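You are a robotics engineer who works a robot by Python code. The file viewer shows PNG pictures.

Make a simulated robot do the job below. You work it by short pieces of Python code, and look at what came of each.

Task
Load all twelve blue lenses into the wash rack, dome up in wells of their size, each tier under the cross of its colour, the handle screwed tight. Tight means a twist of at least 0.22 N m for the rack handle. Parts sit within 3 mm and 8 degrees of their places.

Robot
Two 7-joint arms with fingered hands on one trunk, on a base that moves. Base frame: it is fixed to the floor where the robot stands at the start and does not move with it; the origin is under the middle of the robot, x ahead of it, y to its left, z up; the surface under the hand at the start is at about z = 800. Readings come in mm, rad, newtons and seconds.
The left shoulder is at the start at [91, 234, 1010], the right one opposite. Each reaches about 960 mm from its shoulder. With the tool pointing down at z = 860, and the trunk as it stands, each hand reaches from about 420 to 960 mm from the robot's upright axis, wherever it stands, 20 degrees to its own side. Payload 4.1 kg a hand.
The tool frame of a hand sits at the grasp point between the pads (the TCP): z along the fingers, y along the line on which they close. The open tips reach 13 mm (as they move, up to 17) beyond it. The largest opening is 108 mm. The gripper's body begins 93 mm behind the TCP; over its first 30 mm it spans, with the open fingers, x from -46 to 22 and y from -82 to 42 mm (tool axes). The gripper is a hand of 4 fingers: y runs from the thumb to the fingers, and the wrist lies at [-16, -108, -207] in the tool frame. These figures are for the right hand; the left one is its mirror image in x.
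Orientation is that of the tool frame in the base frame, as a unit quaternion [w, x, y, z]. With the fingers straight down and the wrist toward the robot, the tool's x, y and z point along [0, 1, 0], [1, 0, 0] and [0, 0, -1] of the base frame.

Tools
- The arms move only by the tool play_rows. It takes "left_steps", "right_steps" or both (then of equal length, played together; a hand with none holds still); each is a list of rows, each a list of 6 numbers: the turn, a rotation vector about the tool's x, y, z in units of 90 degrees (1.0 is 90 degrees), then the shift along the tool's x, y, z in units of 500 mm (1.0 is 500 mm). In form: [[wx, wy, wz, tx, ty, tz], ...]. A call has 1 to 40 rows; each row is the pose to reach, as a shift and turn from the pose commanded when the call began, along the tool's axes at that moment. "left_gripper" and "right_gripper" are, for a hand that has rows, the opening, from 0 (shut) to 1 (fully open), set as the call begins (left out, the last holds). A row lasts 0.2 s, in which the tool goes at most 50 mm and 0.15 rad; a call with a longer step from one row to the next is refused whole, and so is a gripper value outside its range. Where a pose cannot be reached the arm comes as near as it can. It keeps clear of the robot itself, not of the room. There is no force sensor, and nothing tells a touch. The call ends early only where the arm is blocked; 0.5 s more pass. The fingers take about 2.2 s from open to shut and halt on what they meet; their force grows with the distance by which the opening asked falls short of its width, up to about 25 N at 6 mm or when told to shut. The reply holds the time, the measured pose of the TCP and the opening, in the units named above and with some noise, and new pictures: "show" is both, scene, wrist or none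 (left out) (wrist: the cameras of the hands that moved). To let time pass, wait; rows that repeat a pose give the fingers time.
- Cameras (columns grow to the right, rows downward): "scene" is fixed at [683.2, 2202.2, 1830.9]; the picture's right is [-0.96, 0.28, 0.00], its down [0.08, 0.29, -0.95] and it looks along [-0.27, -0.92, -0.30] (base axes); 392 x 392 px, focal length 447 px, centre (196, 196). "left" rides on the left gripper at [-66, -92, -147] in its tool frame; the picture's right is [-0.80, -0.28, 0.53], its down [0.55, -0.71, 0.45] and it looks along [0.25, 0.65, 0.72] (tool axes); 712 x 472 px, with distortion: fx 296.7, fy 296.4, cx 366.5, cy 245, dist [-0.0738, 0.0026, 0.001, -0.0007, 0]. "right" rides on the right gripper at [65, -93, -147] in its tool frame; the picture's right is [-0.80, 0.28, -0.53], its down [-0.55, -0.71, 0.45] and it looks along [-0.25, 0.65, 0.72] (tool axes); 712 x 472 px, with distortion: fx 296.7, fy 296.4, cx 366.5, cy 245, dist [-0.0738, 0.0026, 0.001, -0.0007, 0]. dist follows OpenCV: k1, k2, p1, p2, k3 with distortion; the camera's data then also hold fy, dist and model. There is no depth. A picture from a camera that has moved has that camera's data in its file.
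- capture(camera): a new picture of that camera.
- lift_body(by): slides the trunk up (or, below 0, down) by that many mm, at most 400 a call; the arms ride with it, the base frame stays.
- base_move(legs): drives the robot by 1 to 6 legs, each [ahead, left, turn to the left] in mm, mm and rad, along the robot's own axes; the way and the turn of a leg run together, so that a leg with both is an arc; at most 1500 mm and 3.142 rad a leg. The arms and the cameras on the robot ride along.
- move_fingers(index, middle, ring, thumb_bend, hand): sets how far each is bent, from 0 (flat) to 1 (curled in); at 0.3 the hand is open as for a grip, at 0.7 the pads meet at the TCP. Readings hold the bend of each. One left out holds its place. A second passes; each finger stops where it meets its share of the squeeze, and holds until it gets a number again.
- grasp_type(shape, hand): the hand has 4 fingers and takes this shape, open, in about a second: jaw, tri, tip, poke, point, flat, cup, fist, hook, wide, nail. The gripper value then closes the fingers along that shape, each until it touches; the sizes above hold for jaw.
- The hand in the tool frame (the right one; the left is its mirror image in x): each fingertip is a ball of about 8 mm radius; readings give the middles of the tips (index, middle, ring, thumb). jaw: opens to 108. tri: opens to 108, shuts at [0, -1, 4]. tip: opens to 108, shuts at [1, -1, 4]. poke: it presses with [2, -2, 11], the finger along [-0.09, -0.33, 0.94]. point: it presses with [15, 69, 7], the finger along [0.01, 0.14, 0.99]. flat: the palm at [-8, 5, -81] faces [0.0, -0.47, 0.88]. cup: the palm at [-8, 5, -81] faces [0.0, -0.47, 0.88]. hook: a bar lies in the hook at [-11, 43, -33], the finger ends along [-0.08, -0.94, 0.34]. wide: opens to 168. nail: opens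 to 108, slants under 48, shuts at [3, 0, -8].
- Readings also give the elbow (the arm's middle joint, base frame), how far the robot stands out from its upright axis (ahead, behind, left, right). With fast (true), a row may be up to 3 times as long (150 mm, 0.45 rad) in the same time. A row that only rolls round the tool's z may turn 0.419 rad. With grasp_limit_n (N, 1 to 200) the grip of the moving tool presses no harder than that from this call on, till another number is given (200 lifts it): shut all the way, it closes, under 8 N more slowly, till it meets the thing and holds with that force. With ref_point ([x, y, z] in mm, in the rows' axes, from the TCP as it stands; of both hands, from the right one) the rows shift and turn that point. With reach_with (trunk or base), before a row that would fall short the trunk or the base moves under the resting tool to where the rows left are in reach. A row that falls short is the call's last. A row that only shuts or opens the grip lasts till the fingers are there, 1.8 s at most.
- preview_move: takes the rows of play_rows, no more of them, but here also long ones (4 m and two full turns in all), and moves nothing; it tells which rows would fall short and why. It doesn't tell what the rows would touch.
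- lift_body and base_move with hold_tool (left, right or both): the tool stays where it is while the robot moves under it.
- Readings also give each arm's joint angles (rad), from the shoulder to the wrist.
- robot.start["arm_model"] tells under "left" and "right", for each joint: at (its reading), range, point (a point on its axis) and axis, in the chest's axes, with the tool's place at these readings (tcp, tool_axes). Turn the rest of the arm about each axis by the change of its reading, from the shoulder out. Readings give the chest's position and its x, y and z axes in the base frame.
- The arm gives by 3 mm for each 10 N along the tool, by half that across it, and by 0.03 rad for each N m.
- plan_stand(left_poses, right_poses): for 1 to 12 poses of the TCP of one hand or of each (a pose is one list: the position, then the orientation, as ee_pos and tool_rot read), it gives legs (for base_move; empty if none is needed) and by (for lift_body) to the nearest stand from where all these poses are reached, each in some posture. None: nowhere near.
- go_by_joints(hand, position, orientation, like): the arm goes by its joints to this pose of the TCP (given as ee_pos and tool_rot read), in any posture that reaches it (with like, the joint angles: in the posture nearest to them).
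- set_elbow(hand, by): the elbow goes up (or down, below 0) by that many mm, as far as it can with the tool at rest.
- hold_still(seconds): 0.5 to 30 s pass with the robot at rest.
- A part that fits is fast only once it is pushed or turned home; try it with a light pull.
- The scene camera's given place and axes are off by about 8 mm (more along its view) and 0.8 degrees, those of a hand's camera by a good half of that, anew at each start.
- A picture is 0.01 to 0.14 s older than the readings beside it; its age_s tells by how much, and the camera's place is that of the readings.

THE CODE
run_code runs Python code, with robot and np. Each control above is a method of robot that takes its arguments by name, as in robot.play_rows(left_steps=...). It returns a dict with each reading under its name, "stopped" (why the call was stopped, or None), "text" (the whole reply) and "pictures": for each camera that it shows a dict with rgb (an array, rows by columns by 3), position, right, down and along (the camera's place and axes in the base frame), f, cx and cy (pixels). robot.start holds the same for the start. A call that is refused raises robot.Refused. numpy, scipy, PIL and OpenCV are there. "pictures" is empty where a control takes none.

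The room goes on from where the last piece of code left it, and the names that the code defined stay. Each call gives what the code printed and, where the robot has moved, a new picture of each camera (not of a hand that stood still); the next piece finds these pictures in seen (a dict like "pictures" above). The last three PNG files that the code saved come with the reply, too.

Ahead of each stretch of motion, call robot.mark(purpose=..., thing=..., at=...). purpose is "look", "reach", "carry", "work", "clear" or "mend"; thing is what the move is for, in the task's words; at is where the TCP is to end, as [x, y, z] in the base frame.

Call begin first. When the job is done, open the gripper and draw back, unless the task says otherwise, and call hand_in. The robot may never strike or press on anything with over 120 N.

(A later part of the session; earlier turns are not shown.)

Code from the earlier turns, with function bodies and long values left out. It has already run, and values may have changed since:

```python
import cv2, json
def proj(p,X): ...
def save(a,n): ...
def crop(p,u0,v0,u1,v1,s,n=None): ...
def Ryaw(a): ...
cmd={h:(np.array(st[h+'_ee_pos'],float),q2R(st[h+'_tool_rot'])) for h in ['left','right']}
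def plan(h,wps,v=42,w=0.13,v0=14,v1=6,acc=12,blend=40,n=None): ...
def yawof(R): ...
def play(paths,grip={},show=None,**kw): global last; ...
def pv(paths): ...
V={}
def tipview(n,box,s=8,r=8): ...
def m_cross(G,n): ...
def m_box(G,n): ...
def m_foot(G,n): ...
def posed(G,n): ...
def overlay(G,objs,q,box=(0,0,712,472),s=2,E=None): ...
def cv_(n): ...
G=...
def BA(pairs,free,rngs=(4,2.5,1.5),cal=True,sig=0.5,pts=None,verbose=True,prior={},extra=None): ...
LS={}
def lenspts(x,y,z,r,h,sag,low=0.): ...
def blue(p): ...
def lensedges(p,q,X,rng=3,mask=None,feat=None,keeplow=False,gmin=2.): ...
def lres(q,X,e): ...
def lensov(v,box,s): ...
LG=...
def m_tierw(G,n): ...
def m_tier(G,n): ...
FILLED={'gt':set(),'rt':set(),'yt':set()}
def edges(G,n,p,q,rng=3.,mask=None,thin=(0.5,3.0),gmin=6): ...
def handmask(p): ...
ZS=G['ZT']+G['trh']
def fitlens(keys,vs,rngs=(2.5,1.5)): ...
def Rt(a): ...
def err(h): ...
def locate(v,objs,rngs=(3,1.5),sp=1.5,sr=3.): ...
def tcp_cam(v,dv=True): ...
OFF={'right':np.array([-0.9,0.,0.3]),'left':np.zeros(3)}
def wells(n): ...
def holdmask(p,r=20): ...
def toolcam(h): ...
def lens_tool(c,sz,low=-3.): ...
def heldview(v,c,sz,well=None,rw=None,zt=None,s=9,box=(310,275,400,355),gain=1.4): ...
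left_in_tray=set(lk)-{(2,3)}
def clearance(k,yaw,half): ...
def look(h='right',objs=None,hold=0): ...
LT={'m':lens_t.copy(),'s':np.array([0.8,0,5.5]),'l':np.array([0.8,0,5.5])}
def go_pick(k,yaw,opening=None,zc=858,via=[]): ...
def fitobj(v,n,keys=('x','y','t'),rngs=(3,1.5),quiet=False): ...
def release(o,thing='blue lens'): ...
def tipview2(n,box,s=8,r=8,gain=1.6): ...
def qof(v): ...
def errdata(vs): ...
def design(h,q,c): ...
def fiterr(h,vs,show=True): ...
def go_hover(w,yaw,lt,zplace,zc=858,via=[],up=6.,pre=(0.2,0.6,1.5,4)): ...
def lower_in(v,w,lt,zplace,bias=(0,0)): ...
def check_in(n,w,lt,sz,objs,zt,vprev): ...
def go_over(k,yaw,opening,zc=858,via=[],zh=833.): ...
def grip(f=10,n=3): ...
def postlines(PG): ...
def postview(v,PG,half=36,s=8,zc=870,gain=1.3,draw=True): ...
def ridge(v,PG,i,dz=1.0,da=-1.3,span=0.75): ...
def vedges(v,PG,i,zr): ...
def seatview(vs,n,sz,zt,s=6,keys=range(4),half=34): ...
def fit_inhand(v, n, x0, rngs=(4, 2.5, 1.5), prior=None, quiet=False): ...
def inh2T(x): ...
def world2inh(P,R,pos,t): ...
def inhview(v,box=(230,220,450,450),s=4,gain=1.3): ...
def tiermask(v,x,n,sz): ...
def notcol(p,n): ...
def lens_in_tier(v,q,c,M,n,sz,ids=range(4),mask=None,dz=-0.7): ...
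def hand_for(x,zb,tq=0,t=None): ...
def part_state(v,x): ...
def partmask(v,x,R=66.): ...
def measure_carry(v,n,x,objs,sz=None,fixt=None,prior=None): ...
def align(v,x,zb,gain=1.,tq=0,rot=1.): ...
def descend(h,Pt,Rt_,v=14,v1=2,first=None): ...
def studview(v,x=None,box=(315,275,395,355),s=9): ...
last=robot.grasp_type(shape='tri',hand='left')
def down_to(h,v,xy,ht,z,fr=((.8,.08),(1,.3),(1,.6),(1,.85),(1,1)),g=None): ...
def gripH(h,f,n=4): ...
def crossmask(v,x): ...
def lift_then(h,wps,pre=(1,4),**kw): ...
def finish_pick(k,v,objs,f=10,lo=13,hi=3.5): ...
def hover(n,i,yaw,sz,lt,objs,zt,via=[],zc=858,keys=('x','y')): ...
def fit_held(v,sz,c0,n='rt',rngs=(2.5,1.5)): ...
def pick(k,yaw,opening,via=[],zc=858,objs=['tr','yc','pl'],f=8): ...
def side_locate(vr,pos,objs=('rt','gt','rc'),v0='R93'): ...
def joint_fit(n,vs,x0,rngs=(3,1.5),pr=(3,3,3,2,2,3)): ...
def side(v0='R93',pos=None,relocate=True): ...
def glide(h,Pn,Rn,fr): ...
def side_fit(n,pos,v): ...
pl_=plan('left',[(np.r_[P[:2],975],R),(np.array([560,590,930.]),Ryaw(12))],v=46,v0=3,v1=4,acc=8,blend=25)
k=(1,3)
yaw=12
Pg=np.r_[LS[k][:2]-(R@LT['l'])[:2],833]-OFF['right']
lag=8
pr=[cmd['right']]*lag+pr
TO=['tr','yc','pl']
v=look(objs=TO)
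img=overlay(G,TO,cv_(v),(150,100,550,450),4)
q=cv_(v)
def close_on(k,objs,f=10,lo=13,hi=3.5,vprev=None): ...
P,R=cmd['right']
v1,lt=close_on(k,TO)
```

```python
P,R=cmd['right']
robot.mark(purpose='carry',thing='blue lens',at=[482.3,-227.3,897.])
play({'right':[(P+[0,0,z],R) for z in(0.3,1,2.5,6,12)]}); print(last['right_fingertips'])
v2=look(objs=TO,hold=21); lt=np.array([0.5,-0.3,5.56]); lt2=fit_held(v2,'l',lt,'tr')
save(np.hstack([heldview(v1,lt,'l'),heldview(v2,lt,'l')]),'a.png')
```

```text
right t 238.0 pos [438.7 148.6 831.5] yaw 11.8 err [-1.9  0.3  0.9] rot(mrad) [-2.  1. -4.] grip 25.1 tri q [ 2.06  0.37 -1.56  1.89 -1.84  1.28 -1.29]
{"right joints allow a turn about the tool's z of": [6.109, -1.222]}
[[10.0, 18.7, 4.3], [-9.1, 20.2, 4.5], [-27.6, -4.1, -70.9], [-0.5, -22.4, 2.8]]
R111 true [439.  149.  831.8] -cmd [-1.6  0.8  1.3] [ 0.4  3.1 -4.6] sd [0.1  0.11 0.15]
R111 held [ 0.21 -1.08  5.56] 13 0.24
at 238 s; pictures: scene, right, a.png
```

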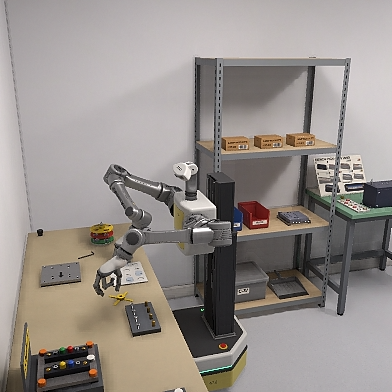

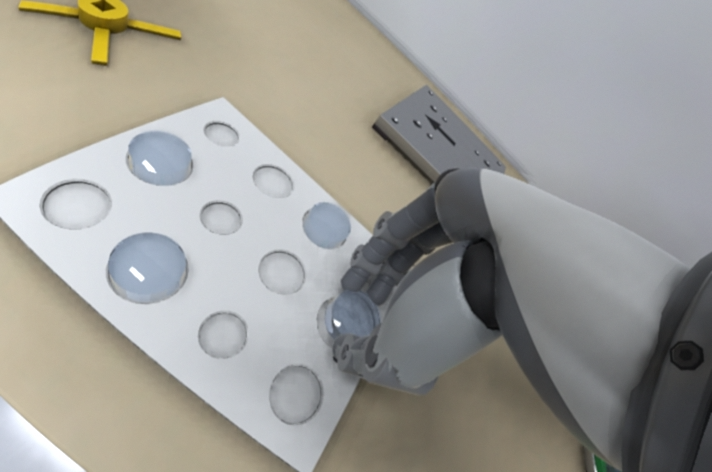

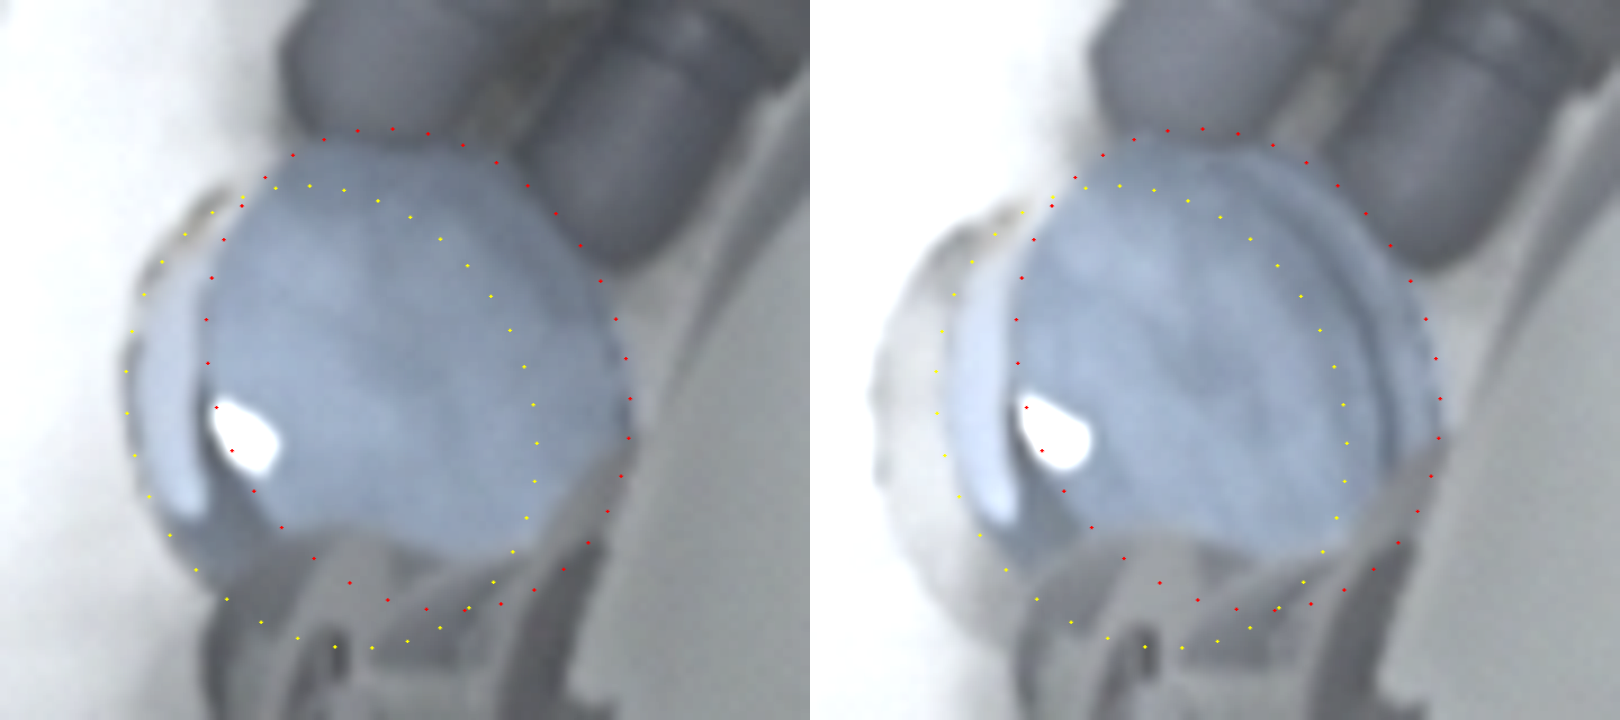

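```python
ztY=G['yt_z']+G['tT']; print(ztY,[w.round(1) for w in wells('yt')])
LT['l']=np.array([0.4,-0.4,5.5]); lt=np.array([0.2,-0.6,5.56])
def to_well(i,yaw,lt,pre=(0.2,0.6,1.5,4),zc=945,off=np.array([-1.2,0.3,1.0]),mark=True):
    w=wells('yt')[i]; R=Ryaw(yaw); Ph=np.r_[w-(R@lt)[:2],ztY+21.5]-off; P0,R0_=cmd['right']
    if mark: robot.mark(purpose='carry',thing='blue lens',at=list(np.round(Ph-[0,0,6],1)))
    mid=P0[:2]+(Ph[:2]-P0[:2])*max(0.3,1-190/np.linalg.norm(Ph[:2]-P0[:2])); y0=yawof(R0_)
    wps=[(np.r_[P0[:2],862],R0_),(np.r_[mid,zc],Ryaw(y0+(yaw-y0)*0.55)),(np.r_[Ph[:2],zc],R),(Ph,R)]
    p=lift_then('right',wps,pre=pre,v=42,v0=6,v1=1.5,acc=7,blend=[20,60,20])
    print([tuple(a.round(0).astype(int).tolist()) for a,b in p])
    assert pv({'right':p}); play({'right':p}); return w
def see_well(i,lt,vprev,objs=['yt','pl']):
    v=look(objs=objs,hold=21.5); w=wells('yt')[i]; p=V[v]; lt2=fit_held(v,'l',lt,'yt')
    print('lens-well',np.round((p['Pt']+p['Rt']@lt)-np.r_[w,ztY+9.4],2),last['right_fingertips'])
    save(np.hstack([heldview(vprev,lt,'l'),heldview(v,lt,'l',w,G['ytw'],ztY)]),'a.png')
    save(overlay(G,['yt'],cv_(v),(150,150,480,470),4),'b.png'); return v,lt2
w=to_well(2,-40,lt,pre=(3,),mark=False)
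v,lt2=see_well(2,lt,v2)
```

```text
882.2374066974991 [array([ 555.1, -183.9]), array([ 497. , -169.2]), array([ 482.3, -227.3]), array([ 540.4, -242. ])]
[(441, 148, 834), (441, 148, 841), (441, 146, 855), (442, 135, 867), (445, 112, 878), (448, 81, 892), (452, 45, 908), (457, 8, 924), (461, -30, 937), (466, -70, 944), (470, -110, 945), (474, -145, 945), (478, -176, 945), (481, -203, 945), (483, -221, 942), (484, -228, 927), (484, -228, 914), (484, -228, 906), (484, -228, 903)]
19 rows OK
right t 242.3 pos [ 482.4 -227.2  904.4] yaw -39.9 err [-1.4  0.9  1.7] rot(mrad) [3. 4. 1.] grip 24.9 tri q [ 2.05  1.25 -1.72  2.22 -1.7   1.58 -1.12]
{"right joints allow a turn about the tool's z of": [4.712, -1.396]}
R112 true [ 482.5 -228.2  903. ] -cmd [-1.3 -0.1  0.3] [3.9 7.5 1.5] sd [0.1  0.13 0.25]
R112 held [0.52 0.35 5.56] 28 0.32
lens-well [-0.18 -0.34  5.83] [[10.0, 18.7, 4.3], [-9.7, 19.9, 4.1], [-27.6, -4.1, -70.9], [-0.5, -22.4, 2.8]]
at 242 s; pictures: scene, right, a.png, b.png
```

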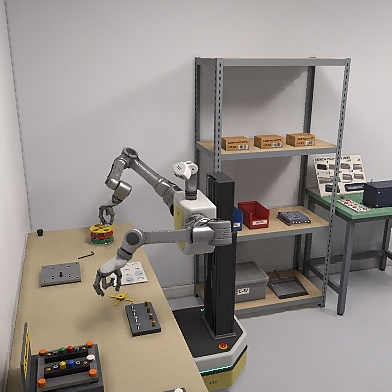

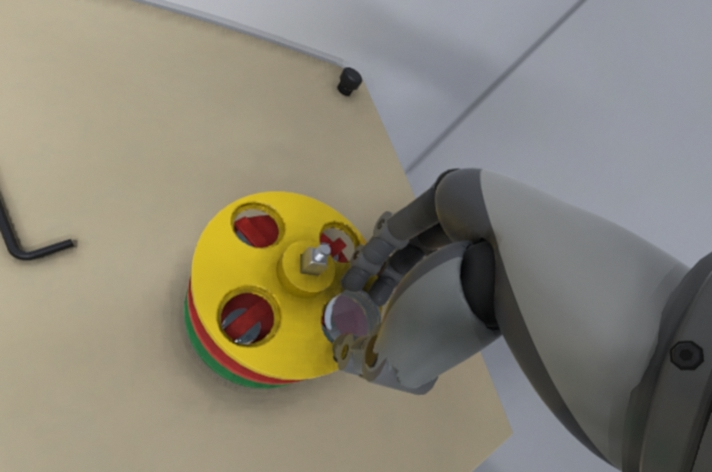

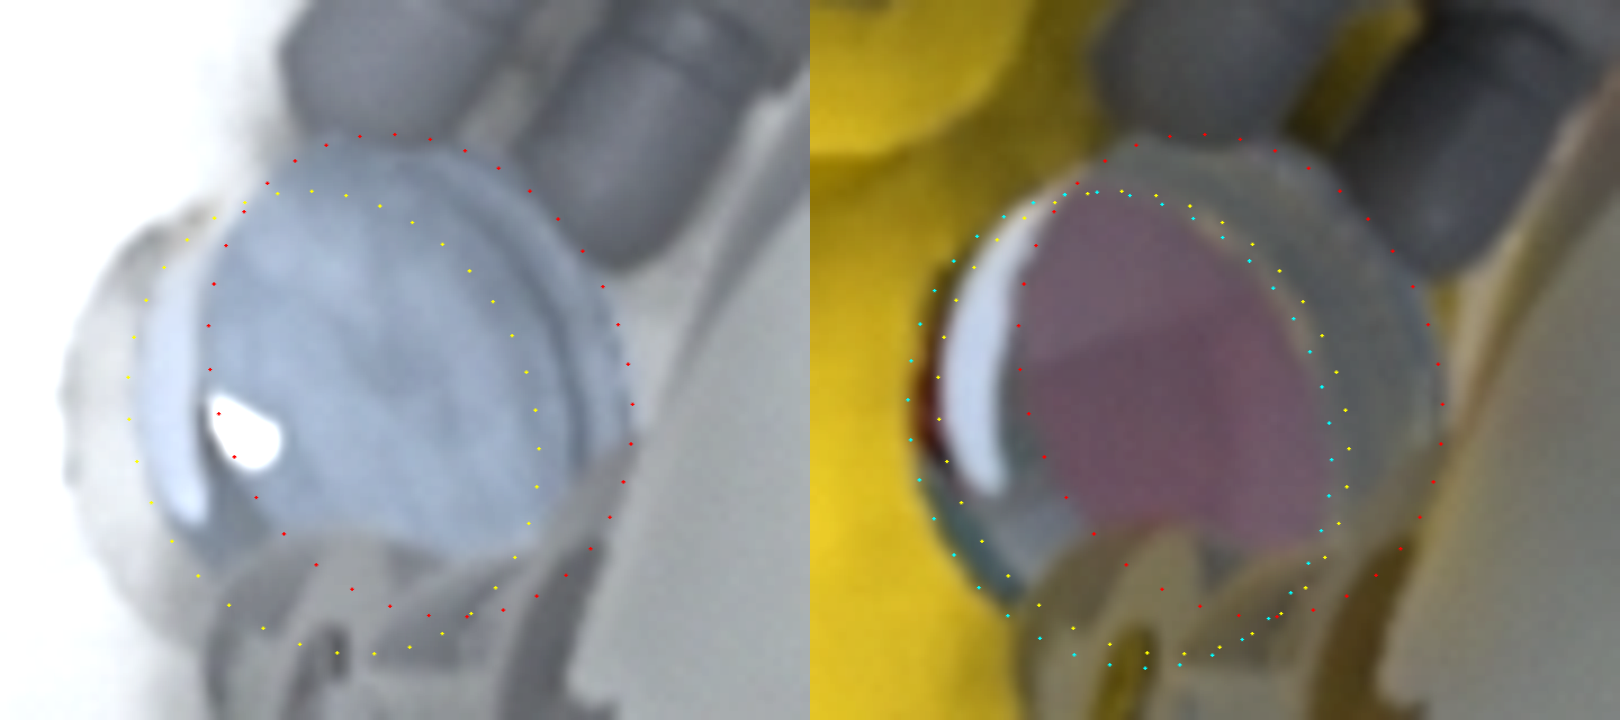

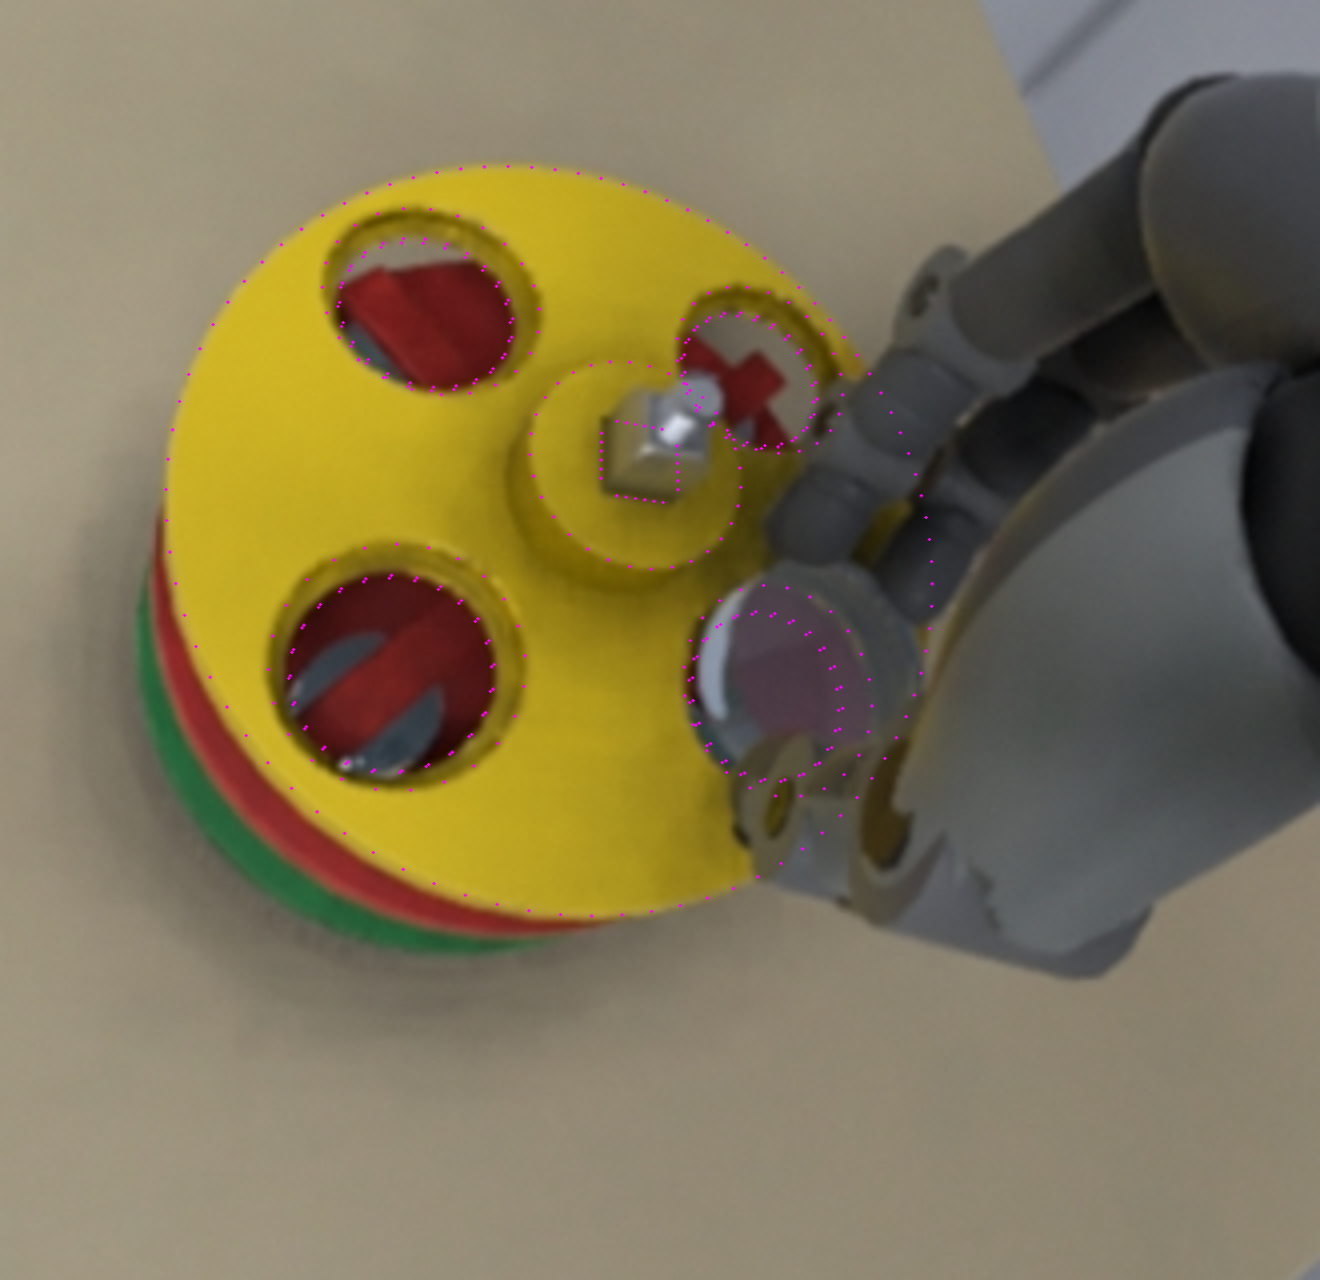

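```python
lt=np.array([0.35,-0.15,5.56])
lower_in(v,w,lt,ztY+14.6)
vp=v; v,lt2=see_well(2,lt,vp)
```

```text
corr [-0.26  0.51  0.  ] -6.2
right t 243.6 pos [ 483.  -228.9  899. ] yaw -39.9 err [-0.5 -1.3  2.5] rot(mrad) [3. 4. 1.] grip 24.9 tri q [ 2.04  1.25 -1.72  2.23 -1.71  1.58 -1.11]
{"right joints allow a turn about the tool's z of": [4.712, -1.396]}
R113 true [ 482.4 -228.   898. ] -cmd [-1.2 -0.4  1.5] [4.7 8.  4.9] sd [0.11 0.13 0.25]
R113 held [0.43 0.53 5.56] 27 0.41
lens-well [ 0.15 -0.33  0.83] [[10.0, 18.7, 4.3], [-9.7, 19.9, 4.1], [-27.6, -4.1, -70.9], [-0.5, -22.4, 2.8]]
at 244 s; pictures: scene, right, a.png, b.png
```

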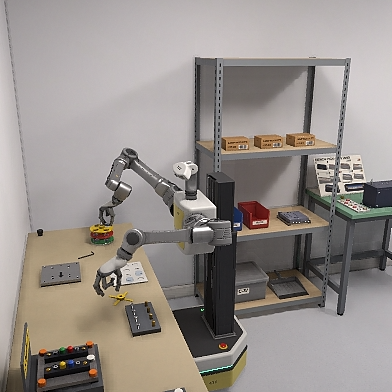

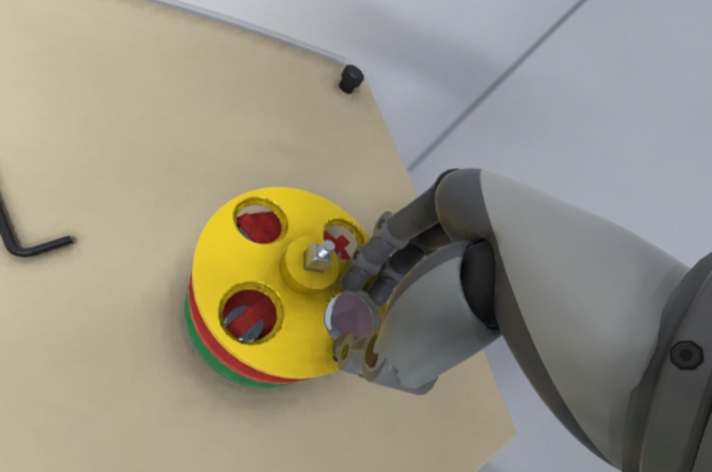

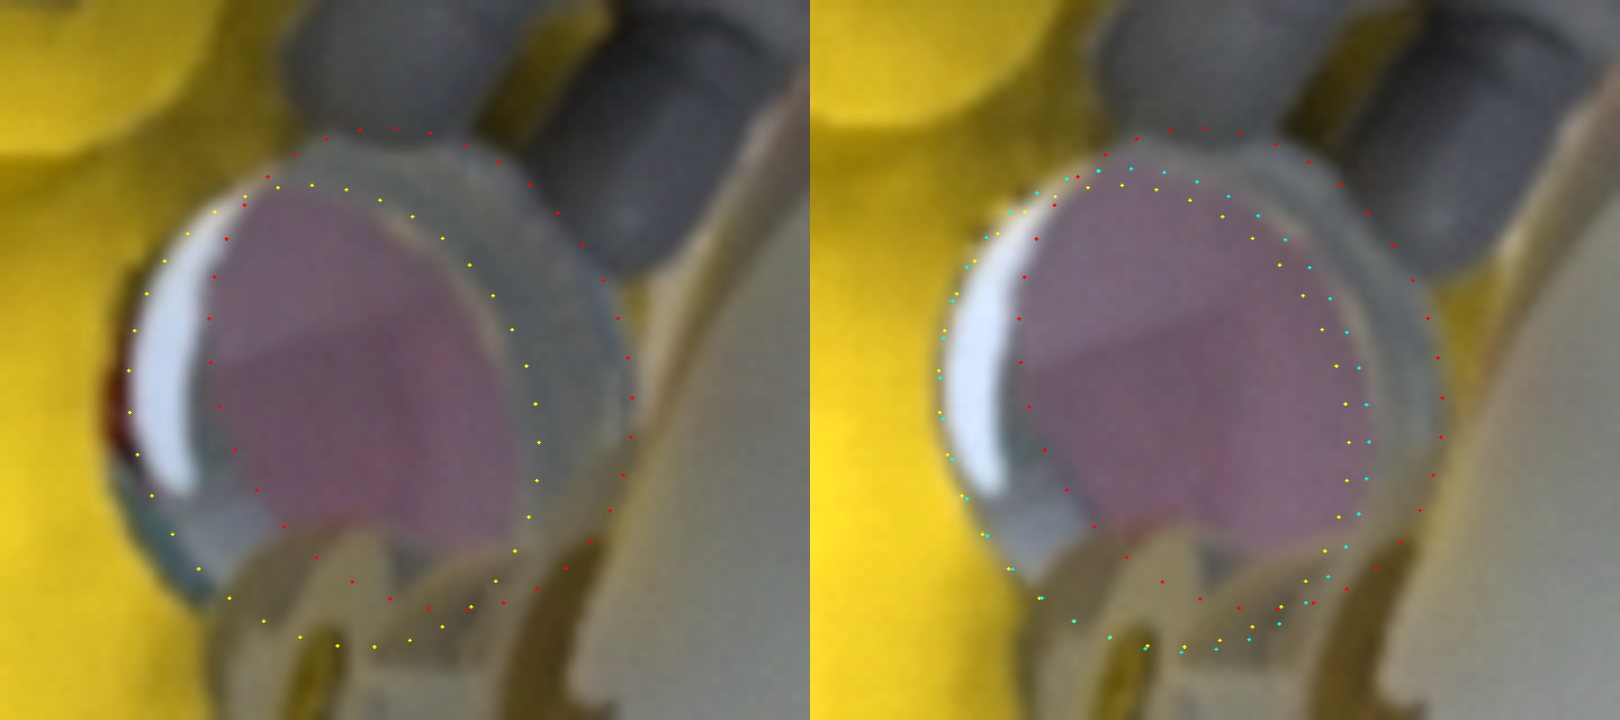

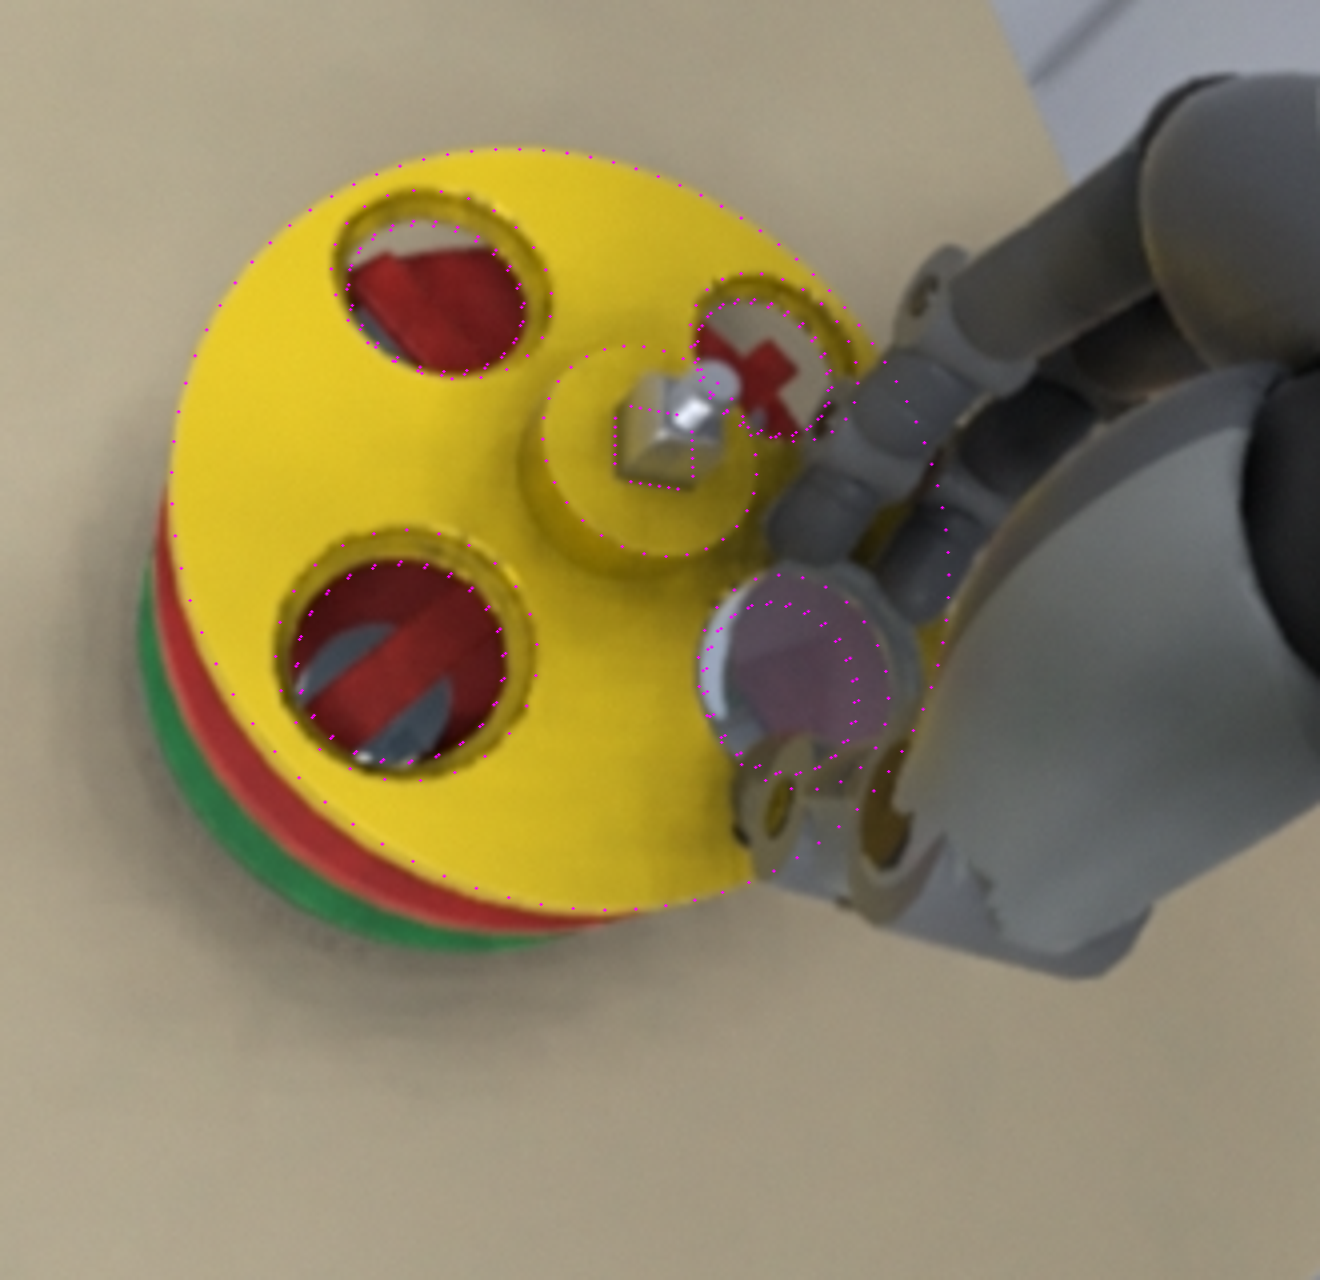

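```python
def let_go(i,dz=0.,o=0.385):
    P,R=cmd['right']; robot.mark(purpose='clear',thing='blue lens',at=list(np.round(P+[0,0,45],1)))
    play({'right':[(P+[0,0,dz],R)]},grip={'right':o}); FILLED['yt'].add(i); print(last['right_fingertips'])
    v=look(objs=['yt','pl']); save(seatview([v],'yt','l',ztY,s=9,keys=[i],half=45),'a.png'); return v
v=let_go(2,-0.8)
```

```text
right t 245.2 pos [ 481.9 -227.2  897.9] yaw -39.9 err [-1.6  0.4  2.2] rot(mrad) [2. 1. 1.] grip 41.1 tri q [ 2.04  1.25 -1.72  2.23 -1.71  1.57 -1.11]
{"right joints allow a turn about the tool's z of": [4.712, -1.396]}
[[9.4, 28.8, 4.0], [-9.1, 28.6, 4.3], [-27.8, -6.4, -60.1], [-1.7, -28.3, 2.6]]
R114 true [ 482.9 -228.   896.8] -cmd [-0.7 -0.4  1.1] [1.6 7.9 2.4] sd [0.12 0.13 0.27]
at 245 s; pictures: scene, right, a.png
```

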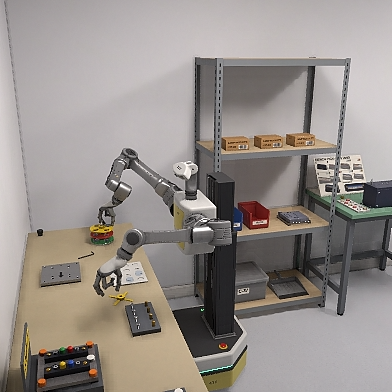

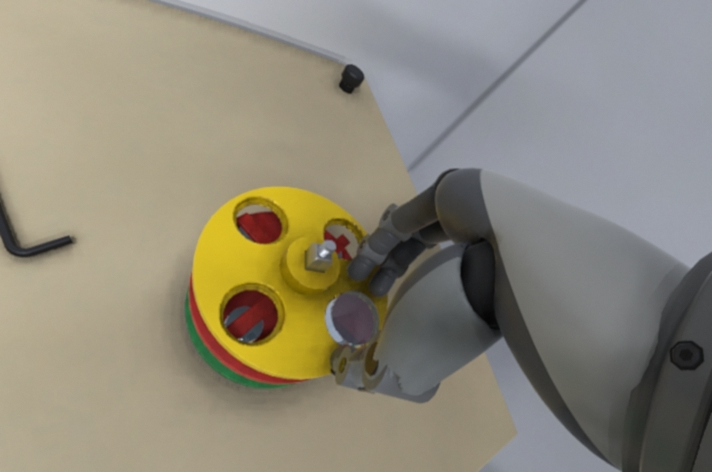

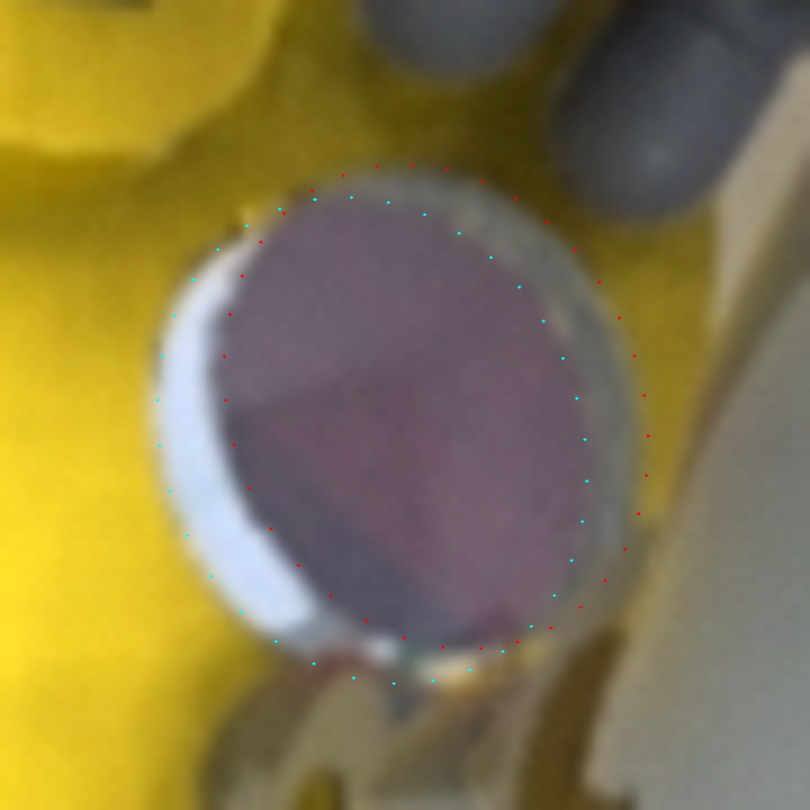

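```python
def to_tray(k,yaw,o=0.41,zc=944,off=np.array([-1.3,0.2,0.8])):
    R=Ryaw(yaw); Pg=np.r_[LS[k][:2]-(R@LT['l'])[:2],833.]-off; P0,R0_=cmd['right']; y0=yawof(R0_)
    robot.mark(purpose='reach',thing='blue lens',at=list(np.round(np.r_[Pg[:2],820],1)))
    L=np.linalg.norm(Pg[:2]-P0[:2]); a=(-60-P0[1])/(Pg[1]-P0[1]); mid=P0[:2]+(Pg[:2]-P0[:2])*a
    p=plan('right',[(np.r_[P0[:2],zc+4],R0_),(np.r_[mid,zc],Ryaw(y0+(yaw-y0)*a)),(np.r_[Pg[:2],864],R),(Pg,R)],v=44,v0=5,v1=2,acc=8,blend=[20,60,20])
    print([tuple(a.round(0).astype(int).tolist()) for a,b in p])
    assert pv({'right':p}); play({'right':p},grip={'right':o})
    v=look(objs=TO); fitlens([k],[v]); return v
def take(k,v,f=10,zp=820.0):
    p=V[v]; P,R=cmd['right']; d=np.r_[LS[k][:2]-(p['Pt']+p['Rt']@LT['l'])[:2],0]*0.85
    dz=min(zp-p['Pt'][2], 818.7-P[2]+0.5); dz=max(dz,817.6-P[2]); print('corr',d.round(1),round(dz,1))
    play({'right':[(P+d*a+[0,0,dz*f_],R) for a,f_ in((.8,.1),(1,.4),(1,.75),(1,.95),(1,1))]}); v=look(objs=TO); p=V[v]
    c=(np.r_[LS[k][:2],ZS+LG['l'][1]]-p['Pt'])@p['Rt']; print('lens in tool',np.round(c,1),last['right_fingertips'])
    assert np.linalg.norm(c[:2]-LT['l'][:2])<2.3 and p['Pt'][2]<821.0,'check'
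    return close_on(k,TO,f)
k=(0,2); v=to_tray(k,12)
save(crop(V[v],280,250,420,390,6),'b.png')
v1,lt=take(k,v); print(lt)
```

```text
[(484, -228, 903), (484, -228, 918), (484, -224, 941), (484, -198, 947), (485, -160, 946), (486, -116, 945), (487, -73, 942), (488, -30, 934), (489, 12, 922), (490, 53, 909), (490, 93, 897), (491, 129, 886), (492, 159, 877), (492, 184, 869), (493, 197, 860), (493, 201, 846), (493, 201, 836), (493, 201, 832)]
18 rows OK
right t 249.2 pos [491.5 201.2 833.4] yaw 12.1 err [-1.2  0.1  1.2] rot(mrad) [-4.  1.  2.] grip 43.2 tri q [ 2.03  0.28 -1.56  1.63 -1.82  1.24 -1.48]
{"right joints allow a turn about the tool's z of": [1.92, -1.047]}
R115 true [491.3 201.5 833.5] -cmd [-1.4  0.3  1.3] [-3.6  0.8  1.1] sd [0.06 0.05 0.07]
(0, 2) l [491.1 201.6] 30 0.09
corr [ 0.2 -0.2  0. ] -13.5
right t 250.4 pos [491.6 200.3 820.9] yaw 12.1 err [-1.4 -0.7  2.2] rot(mrad) [-4. -2.  2.] grip 43.2 tri q [ 2.01  0.26 -1.57  1.63 -1.84  1.23 -1.46]
{"right joints allow a turn about the tool's z of": [1.92, -1.047]}
R116 true [491.1 201.1 821. ] -cmd [-1.8  0.1  2.2] [-3.2  0.3  1.6] sd [0.06 0.05 0.07]
lens in tool [0.5 0.1 5.9] [[9.4, 28.8, 4.0], [-8.5, 30.4, 4.9], [-27.8, -6.4, -60.1], [-2.8, -30.0, 2.6]]
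right t 252.3 pos [491.5 200.2 821.1] yaw 12.1 err [-1.5 -0.8  2.4] rot(mrad) [-4.  1.  2.] grip 26.4 tri q [ 2.01  0.26 -1.57  1.63 -1.84  1.23 -1.46]
{"right joints allow a turn about the tool's z of": [1.92, -1.047]}
[[9.2, 19.3, 4.1], [-9.7, 20.3, 3.9], [-27.0, -6.7, -68.9], [-1.5, -23.7, 3.0]]
R117 true [491.1 201.1 821.1] -cmd [-1.9  0.1  2.4] [-3.3  0.9  1.2] sd [0.07 0.05 0.07]
lens in tool (world) [0.52 0.16 6.06]
R117 held [ 0.21 -0.3   6.06] 20 0.31
[ 0.4        -0.4         6.06118417]
at 252 s; pictures: scene, right, b.png, a.png
```

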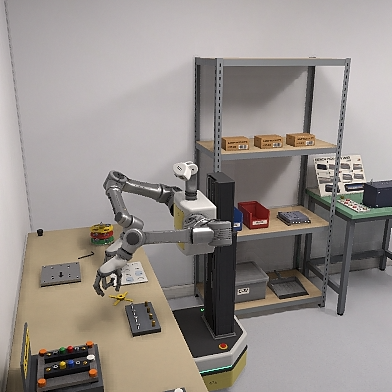

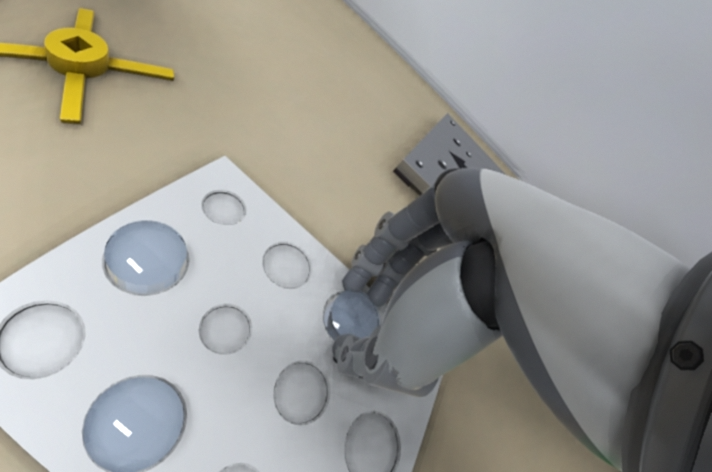

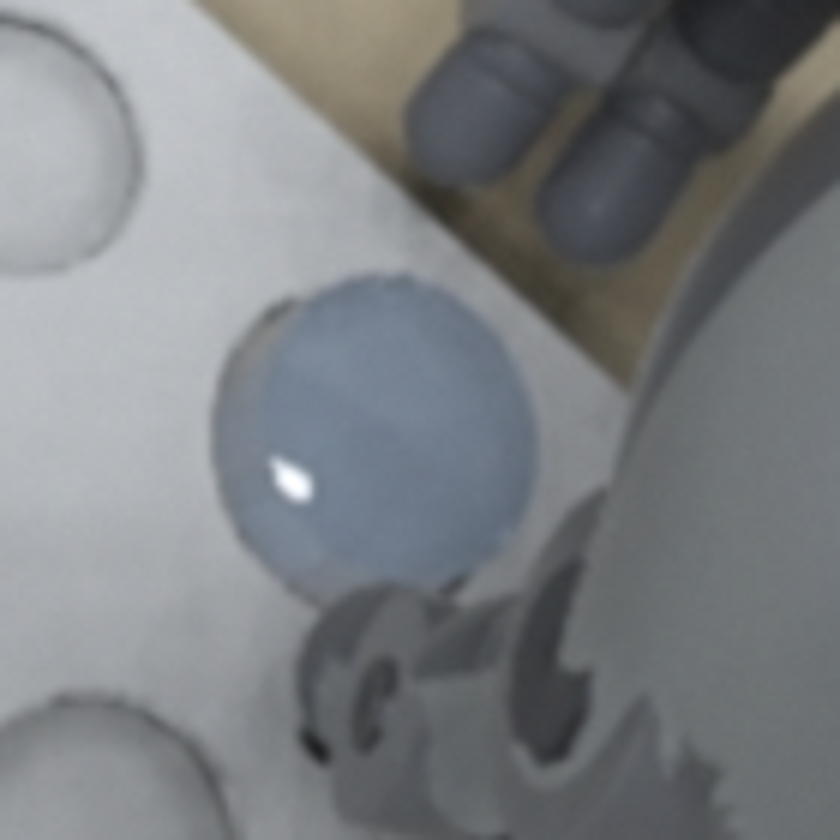

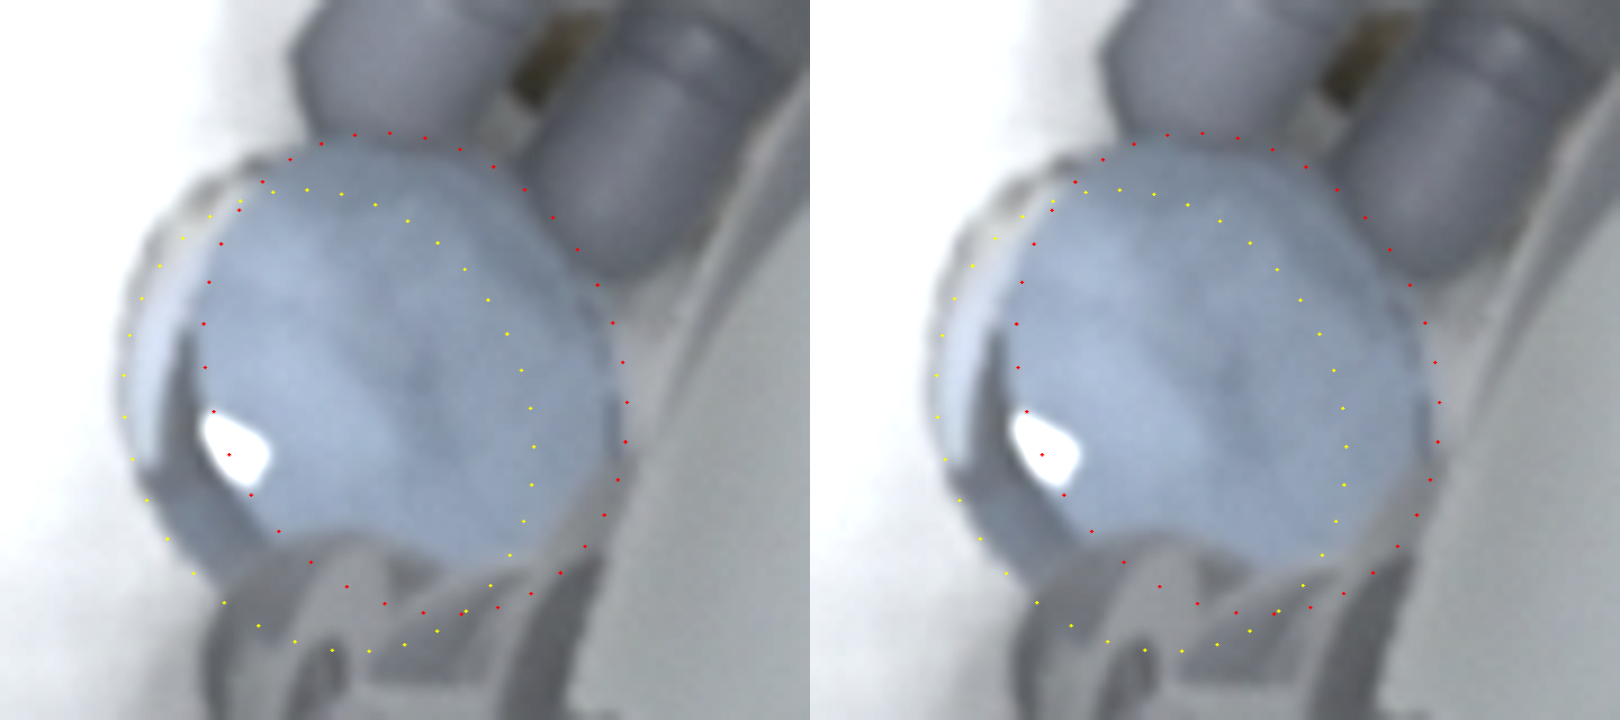

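```python
P,R=cmd['right']
robot.mark(purpose='carry',thing='blue lens',at=[555.1,-183.9,897.])
play({'right':[(P+[0,0,z],R) for z in(0.3,1,2.5,6,11)]}); print(last['right_fingertips'])
v2=look(objs=TO,hold=21); lt=np.array([0.6,-0.1,6.06]); lt2=fit_held(v2,'l',lt,'tr')
save(np.hstack([heldview(v1,lt,'l'),heldview(v2,lt,'l')]),'a.png')
```

```text
right t 253.8 pos [490.9 202.7 833.2] yaw 12.1 err [-2.1  1.7  3.5] rot(mrad) [-4. -2.  2.] grip 26.3 tri q [ 2.03  0.27 -1.56  1.62 -1.83  1.24 -1.47]
{"right joints allow a turn about the tool's z of": [1.92, -1.047]}
[[9.2, 19.3, 4.1], [-9.7, 20.3, 3.9], [-26.6, -5.9, -70.9], [-1.5, -23.7, 3.0]]
R118 true [491.3 202.7 832.1] -cmd [-1.6  1.7  2.3] [-2.8  0.4  0.9] sd [0.07 0.05 0.07]
R118 held [ 0.18 -0.42  6.06] 11 0.42
at 254 s; pictures: scene, right, a.png
```

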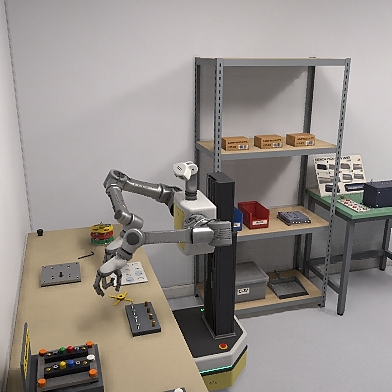

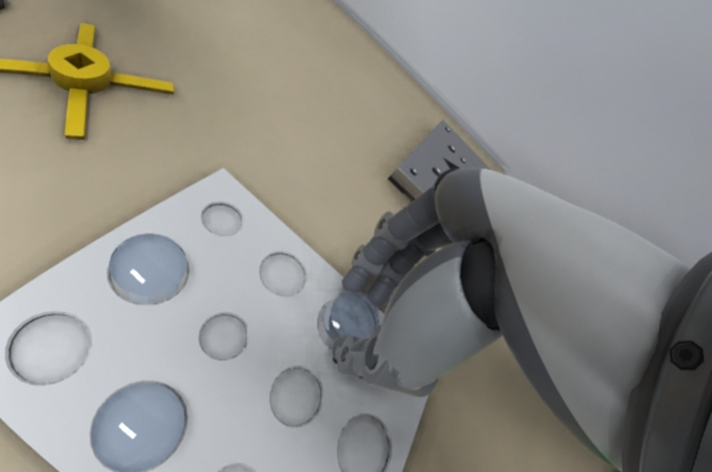

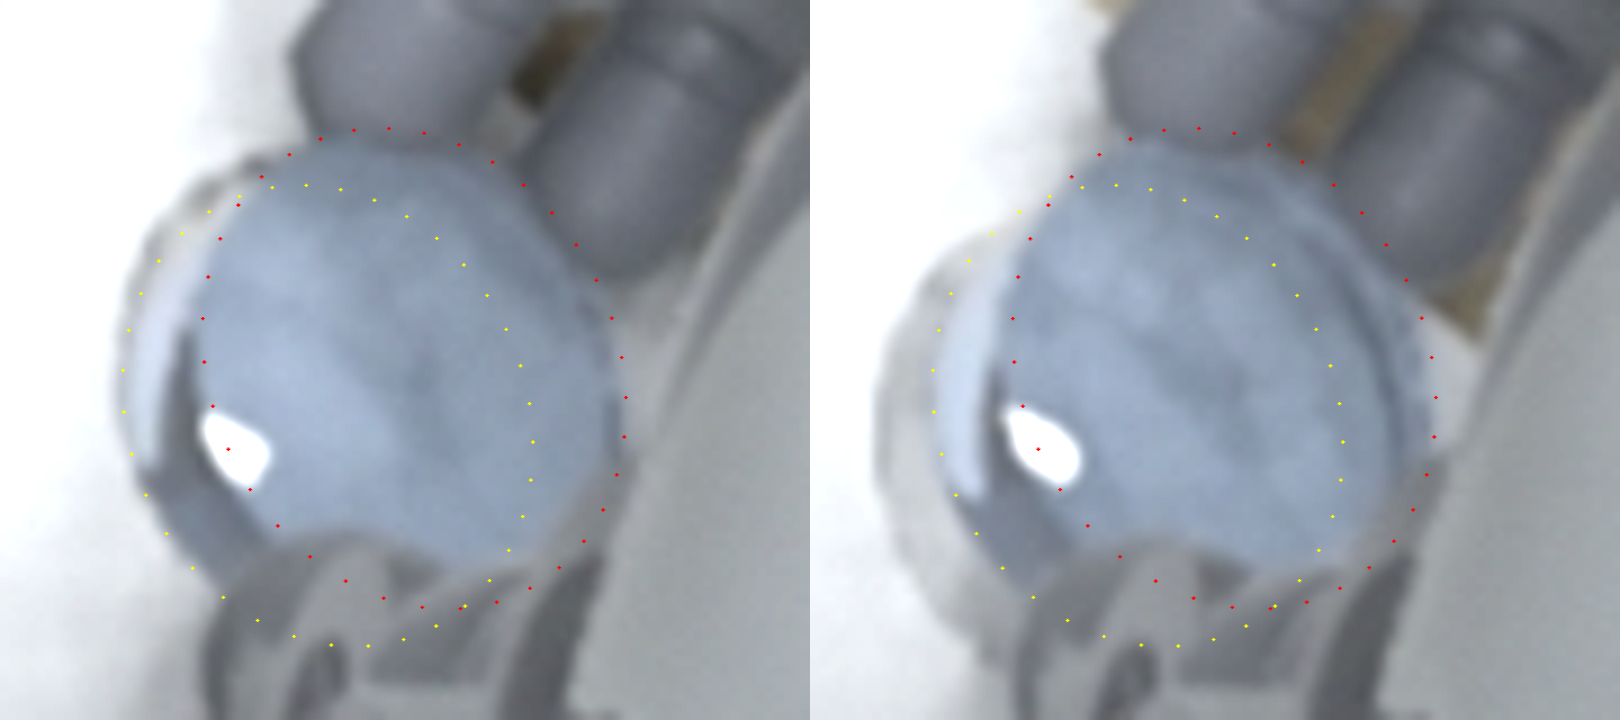

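```python
lt=np.array([0.9,-0.3,6.06])
w=to_well(0,-30,lt,pre=(3,),mark=False)
v,lt2=see_well(0,lt,v2)
```

```text
[(493, 201, 833), (493, 201, 840), (493, 199, 854), (495, 187, 868), (499, 162, 878), (505, 130, 892), (511, 93, 907), (517, 56, 923), (523, 17, 936), (530, -23, 943), (536, -63, 945), (542, -99, 945), (547, -130, 945), (551, -157, 945), (555, -177, 942), (556, -185, 927), (556, -185, 915), (556, -185, 906), (556, -185, 903)]
19 rows OK
right t 258.1 pos [ 553.4 -184.7  905.9] yaw -30.1 err [-2.7  0.4  3.2] rot(mrad) [-4.  2. -2.] grip 0.0 tri q [ 2.    1.13 -1.69  2.02 -1.75  1.47 -1.34]
{"right joints allow a turn about the tool's z of": [5.061, -1.222]}
R119 true [ 554.2 -186.8  903.1] -cmd [-2.  -1.7  0.4] [ 1.5 -1.3  4.5] sd [0.13 0.14 0.17]
R119 held [ 2.41 -0.88  6.06] 18 0.43
lens-well [-0.75 -1.96  5.4 ] [[9.2, 3.8, 3.2], [-9.8, 1.2, 2.9], [-26.8, -5.2, -70.4], [1.9, -4.3, 2.2]]
at 258 s; pictures: scene, right, a.png, b.png
```

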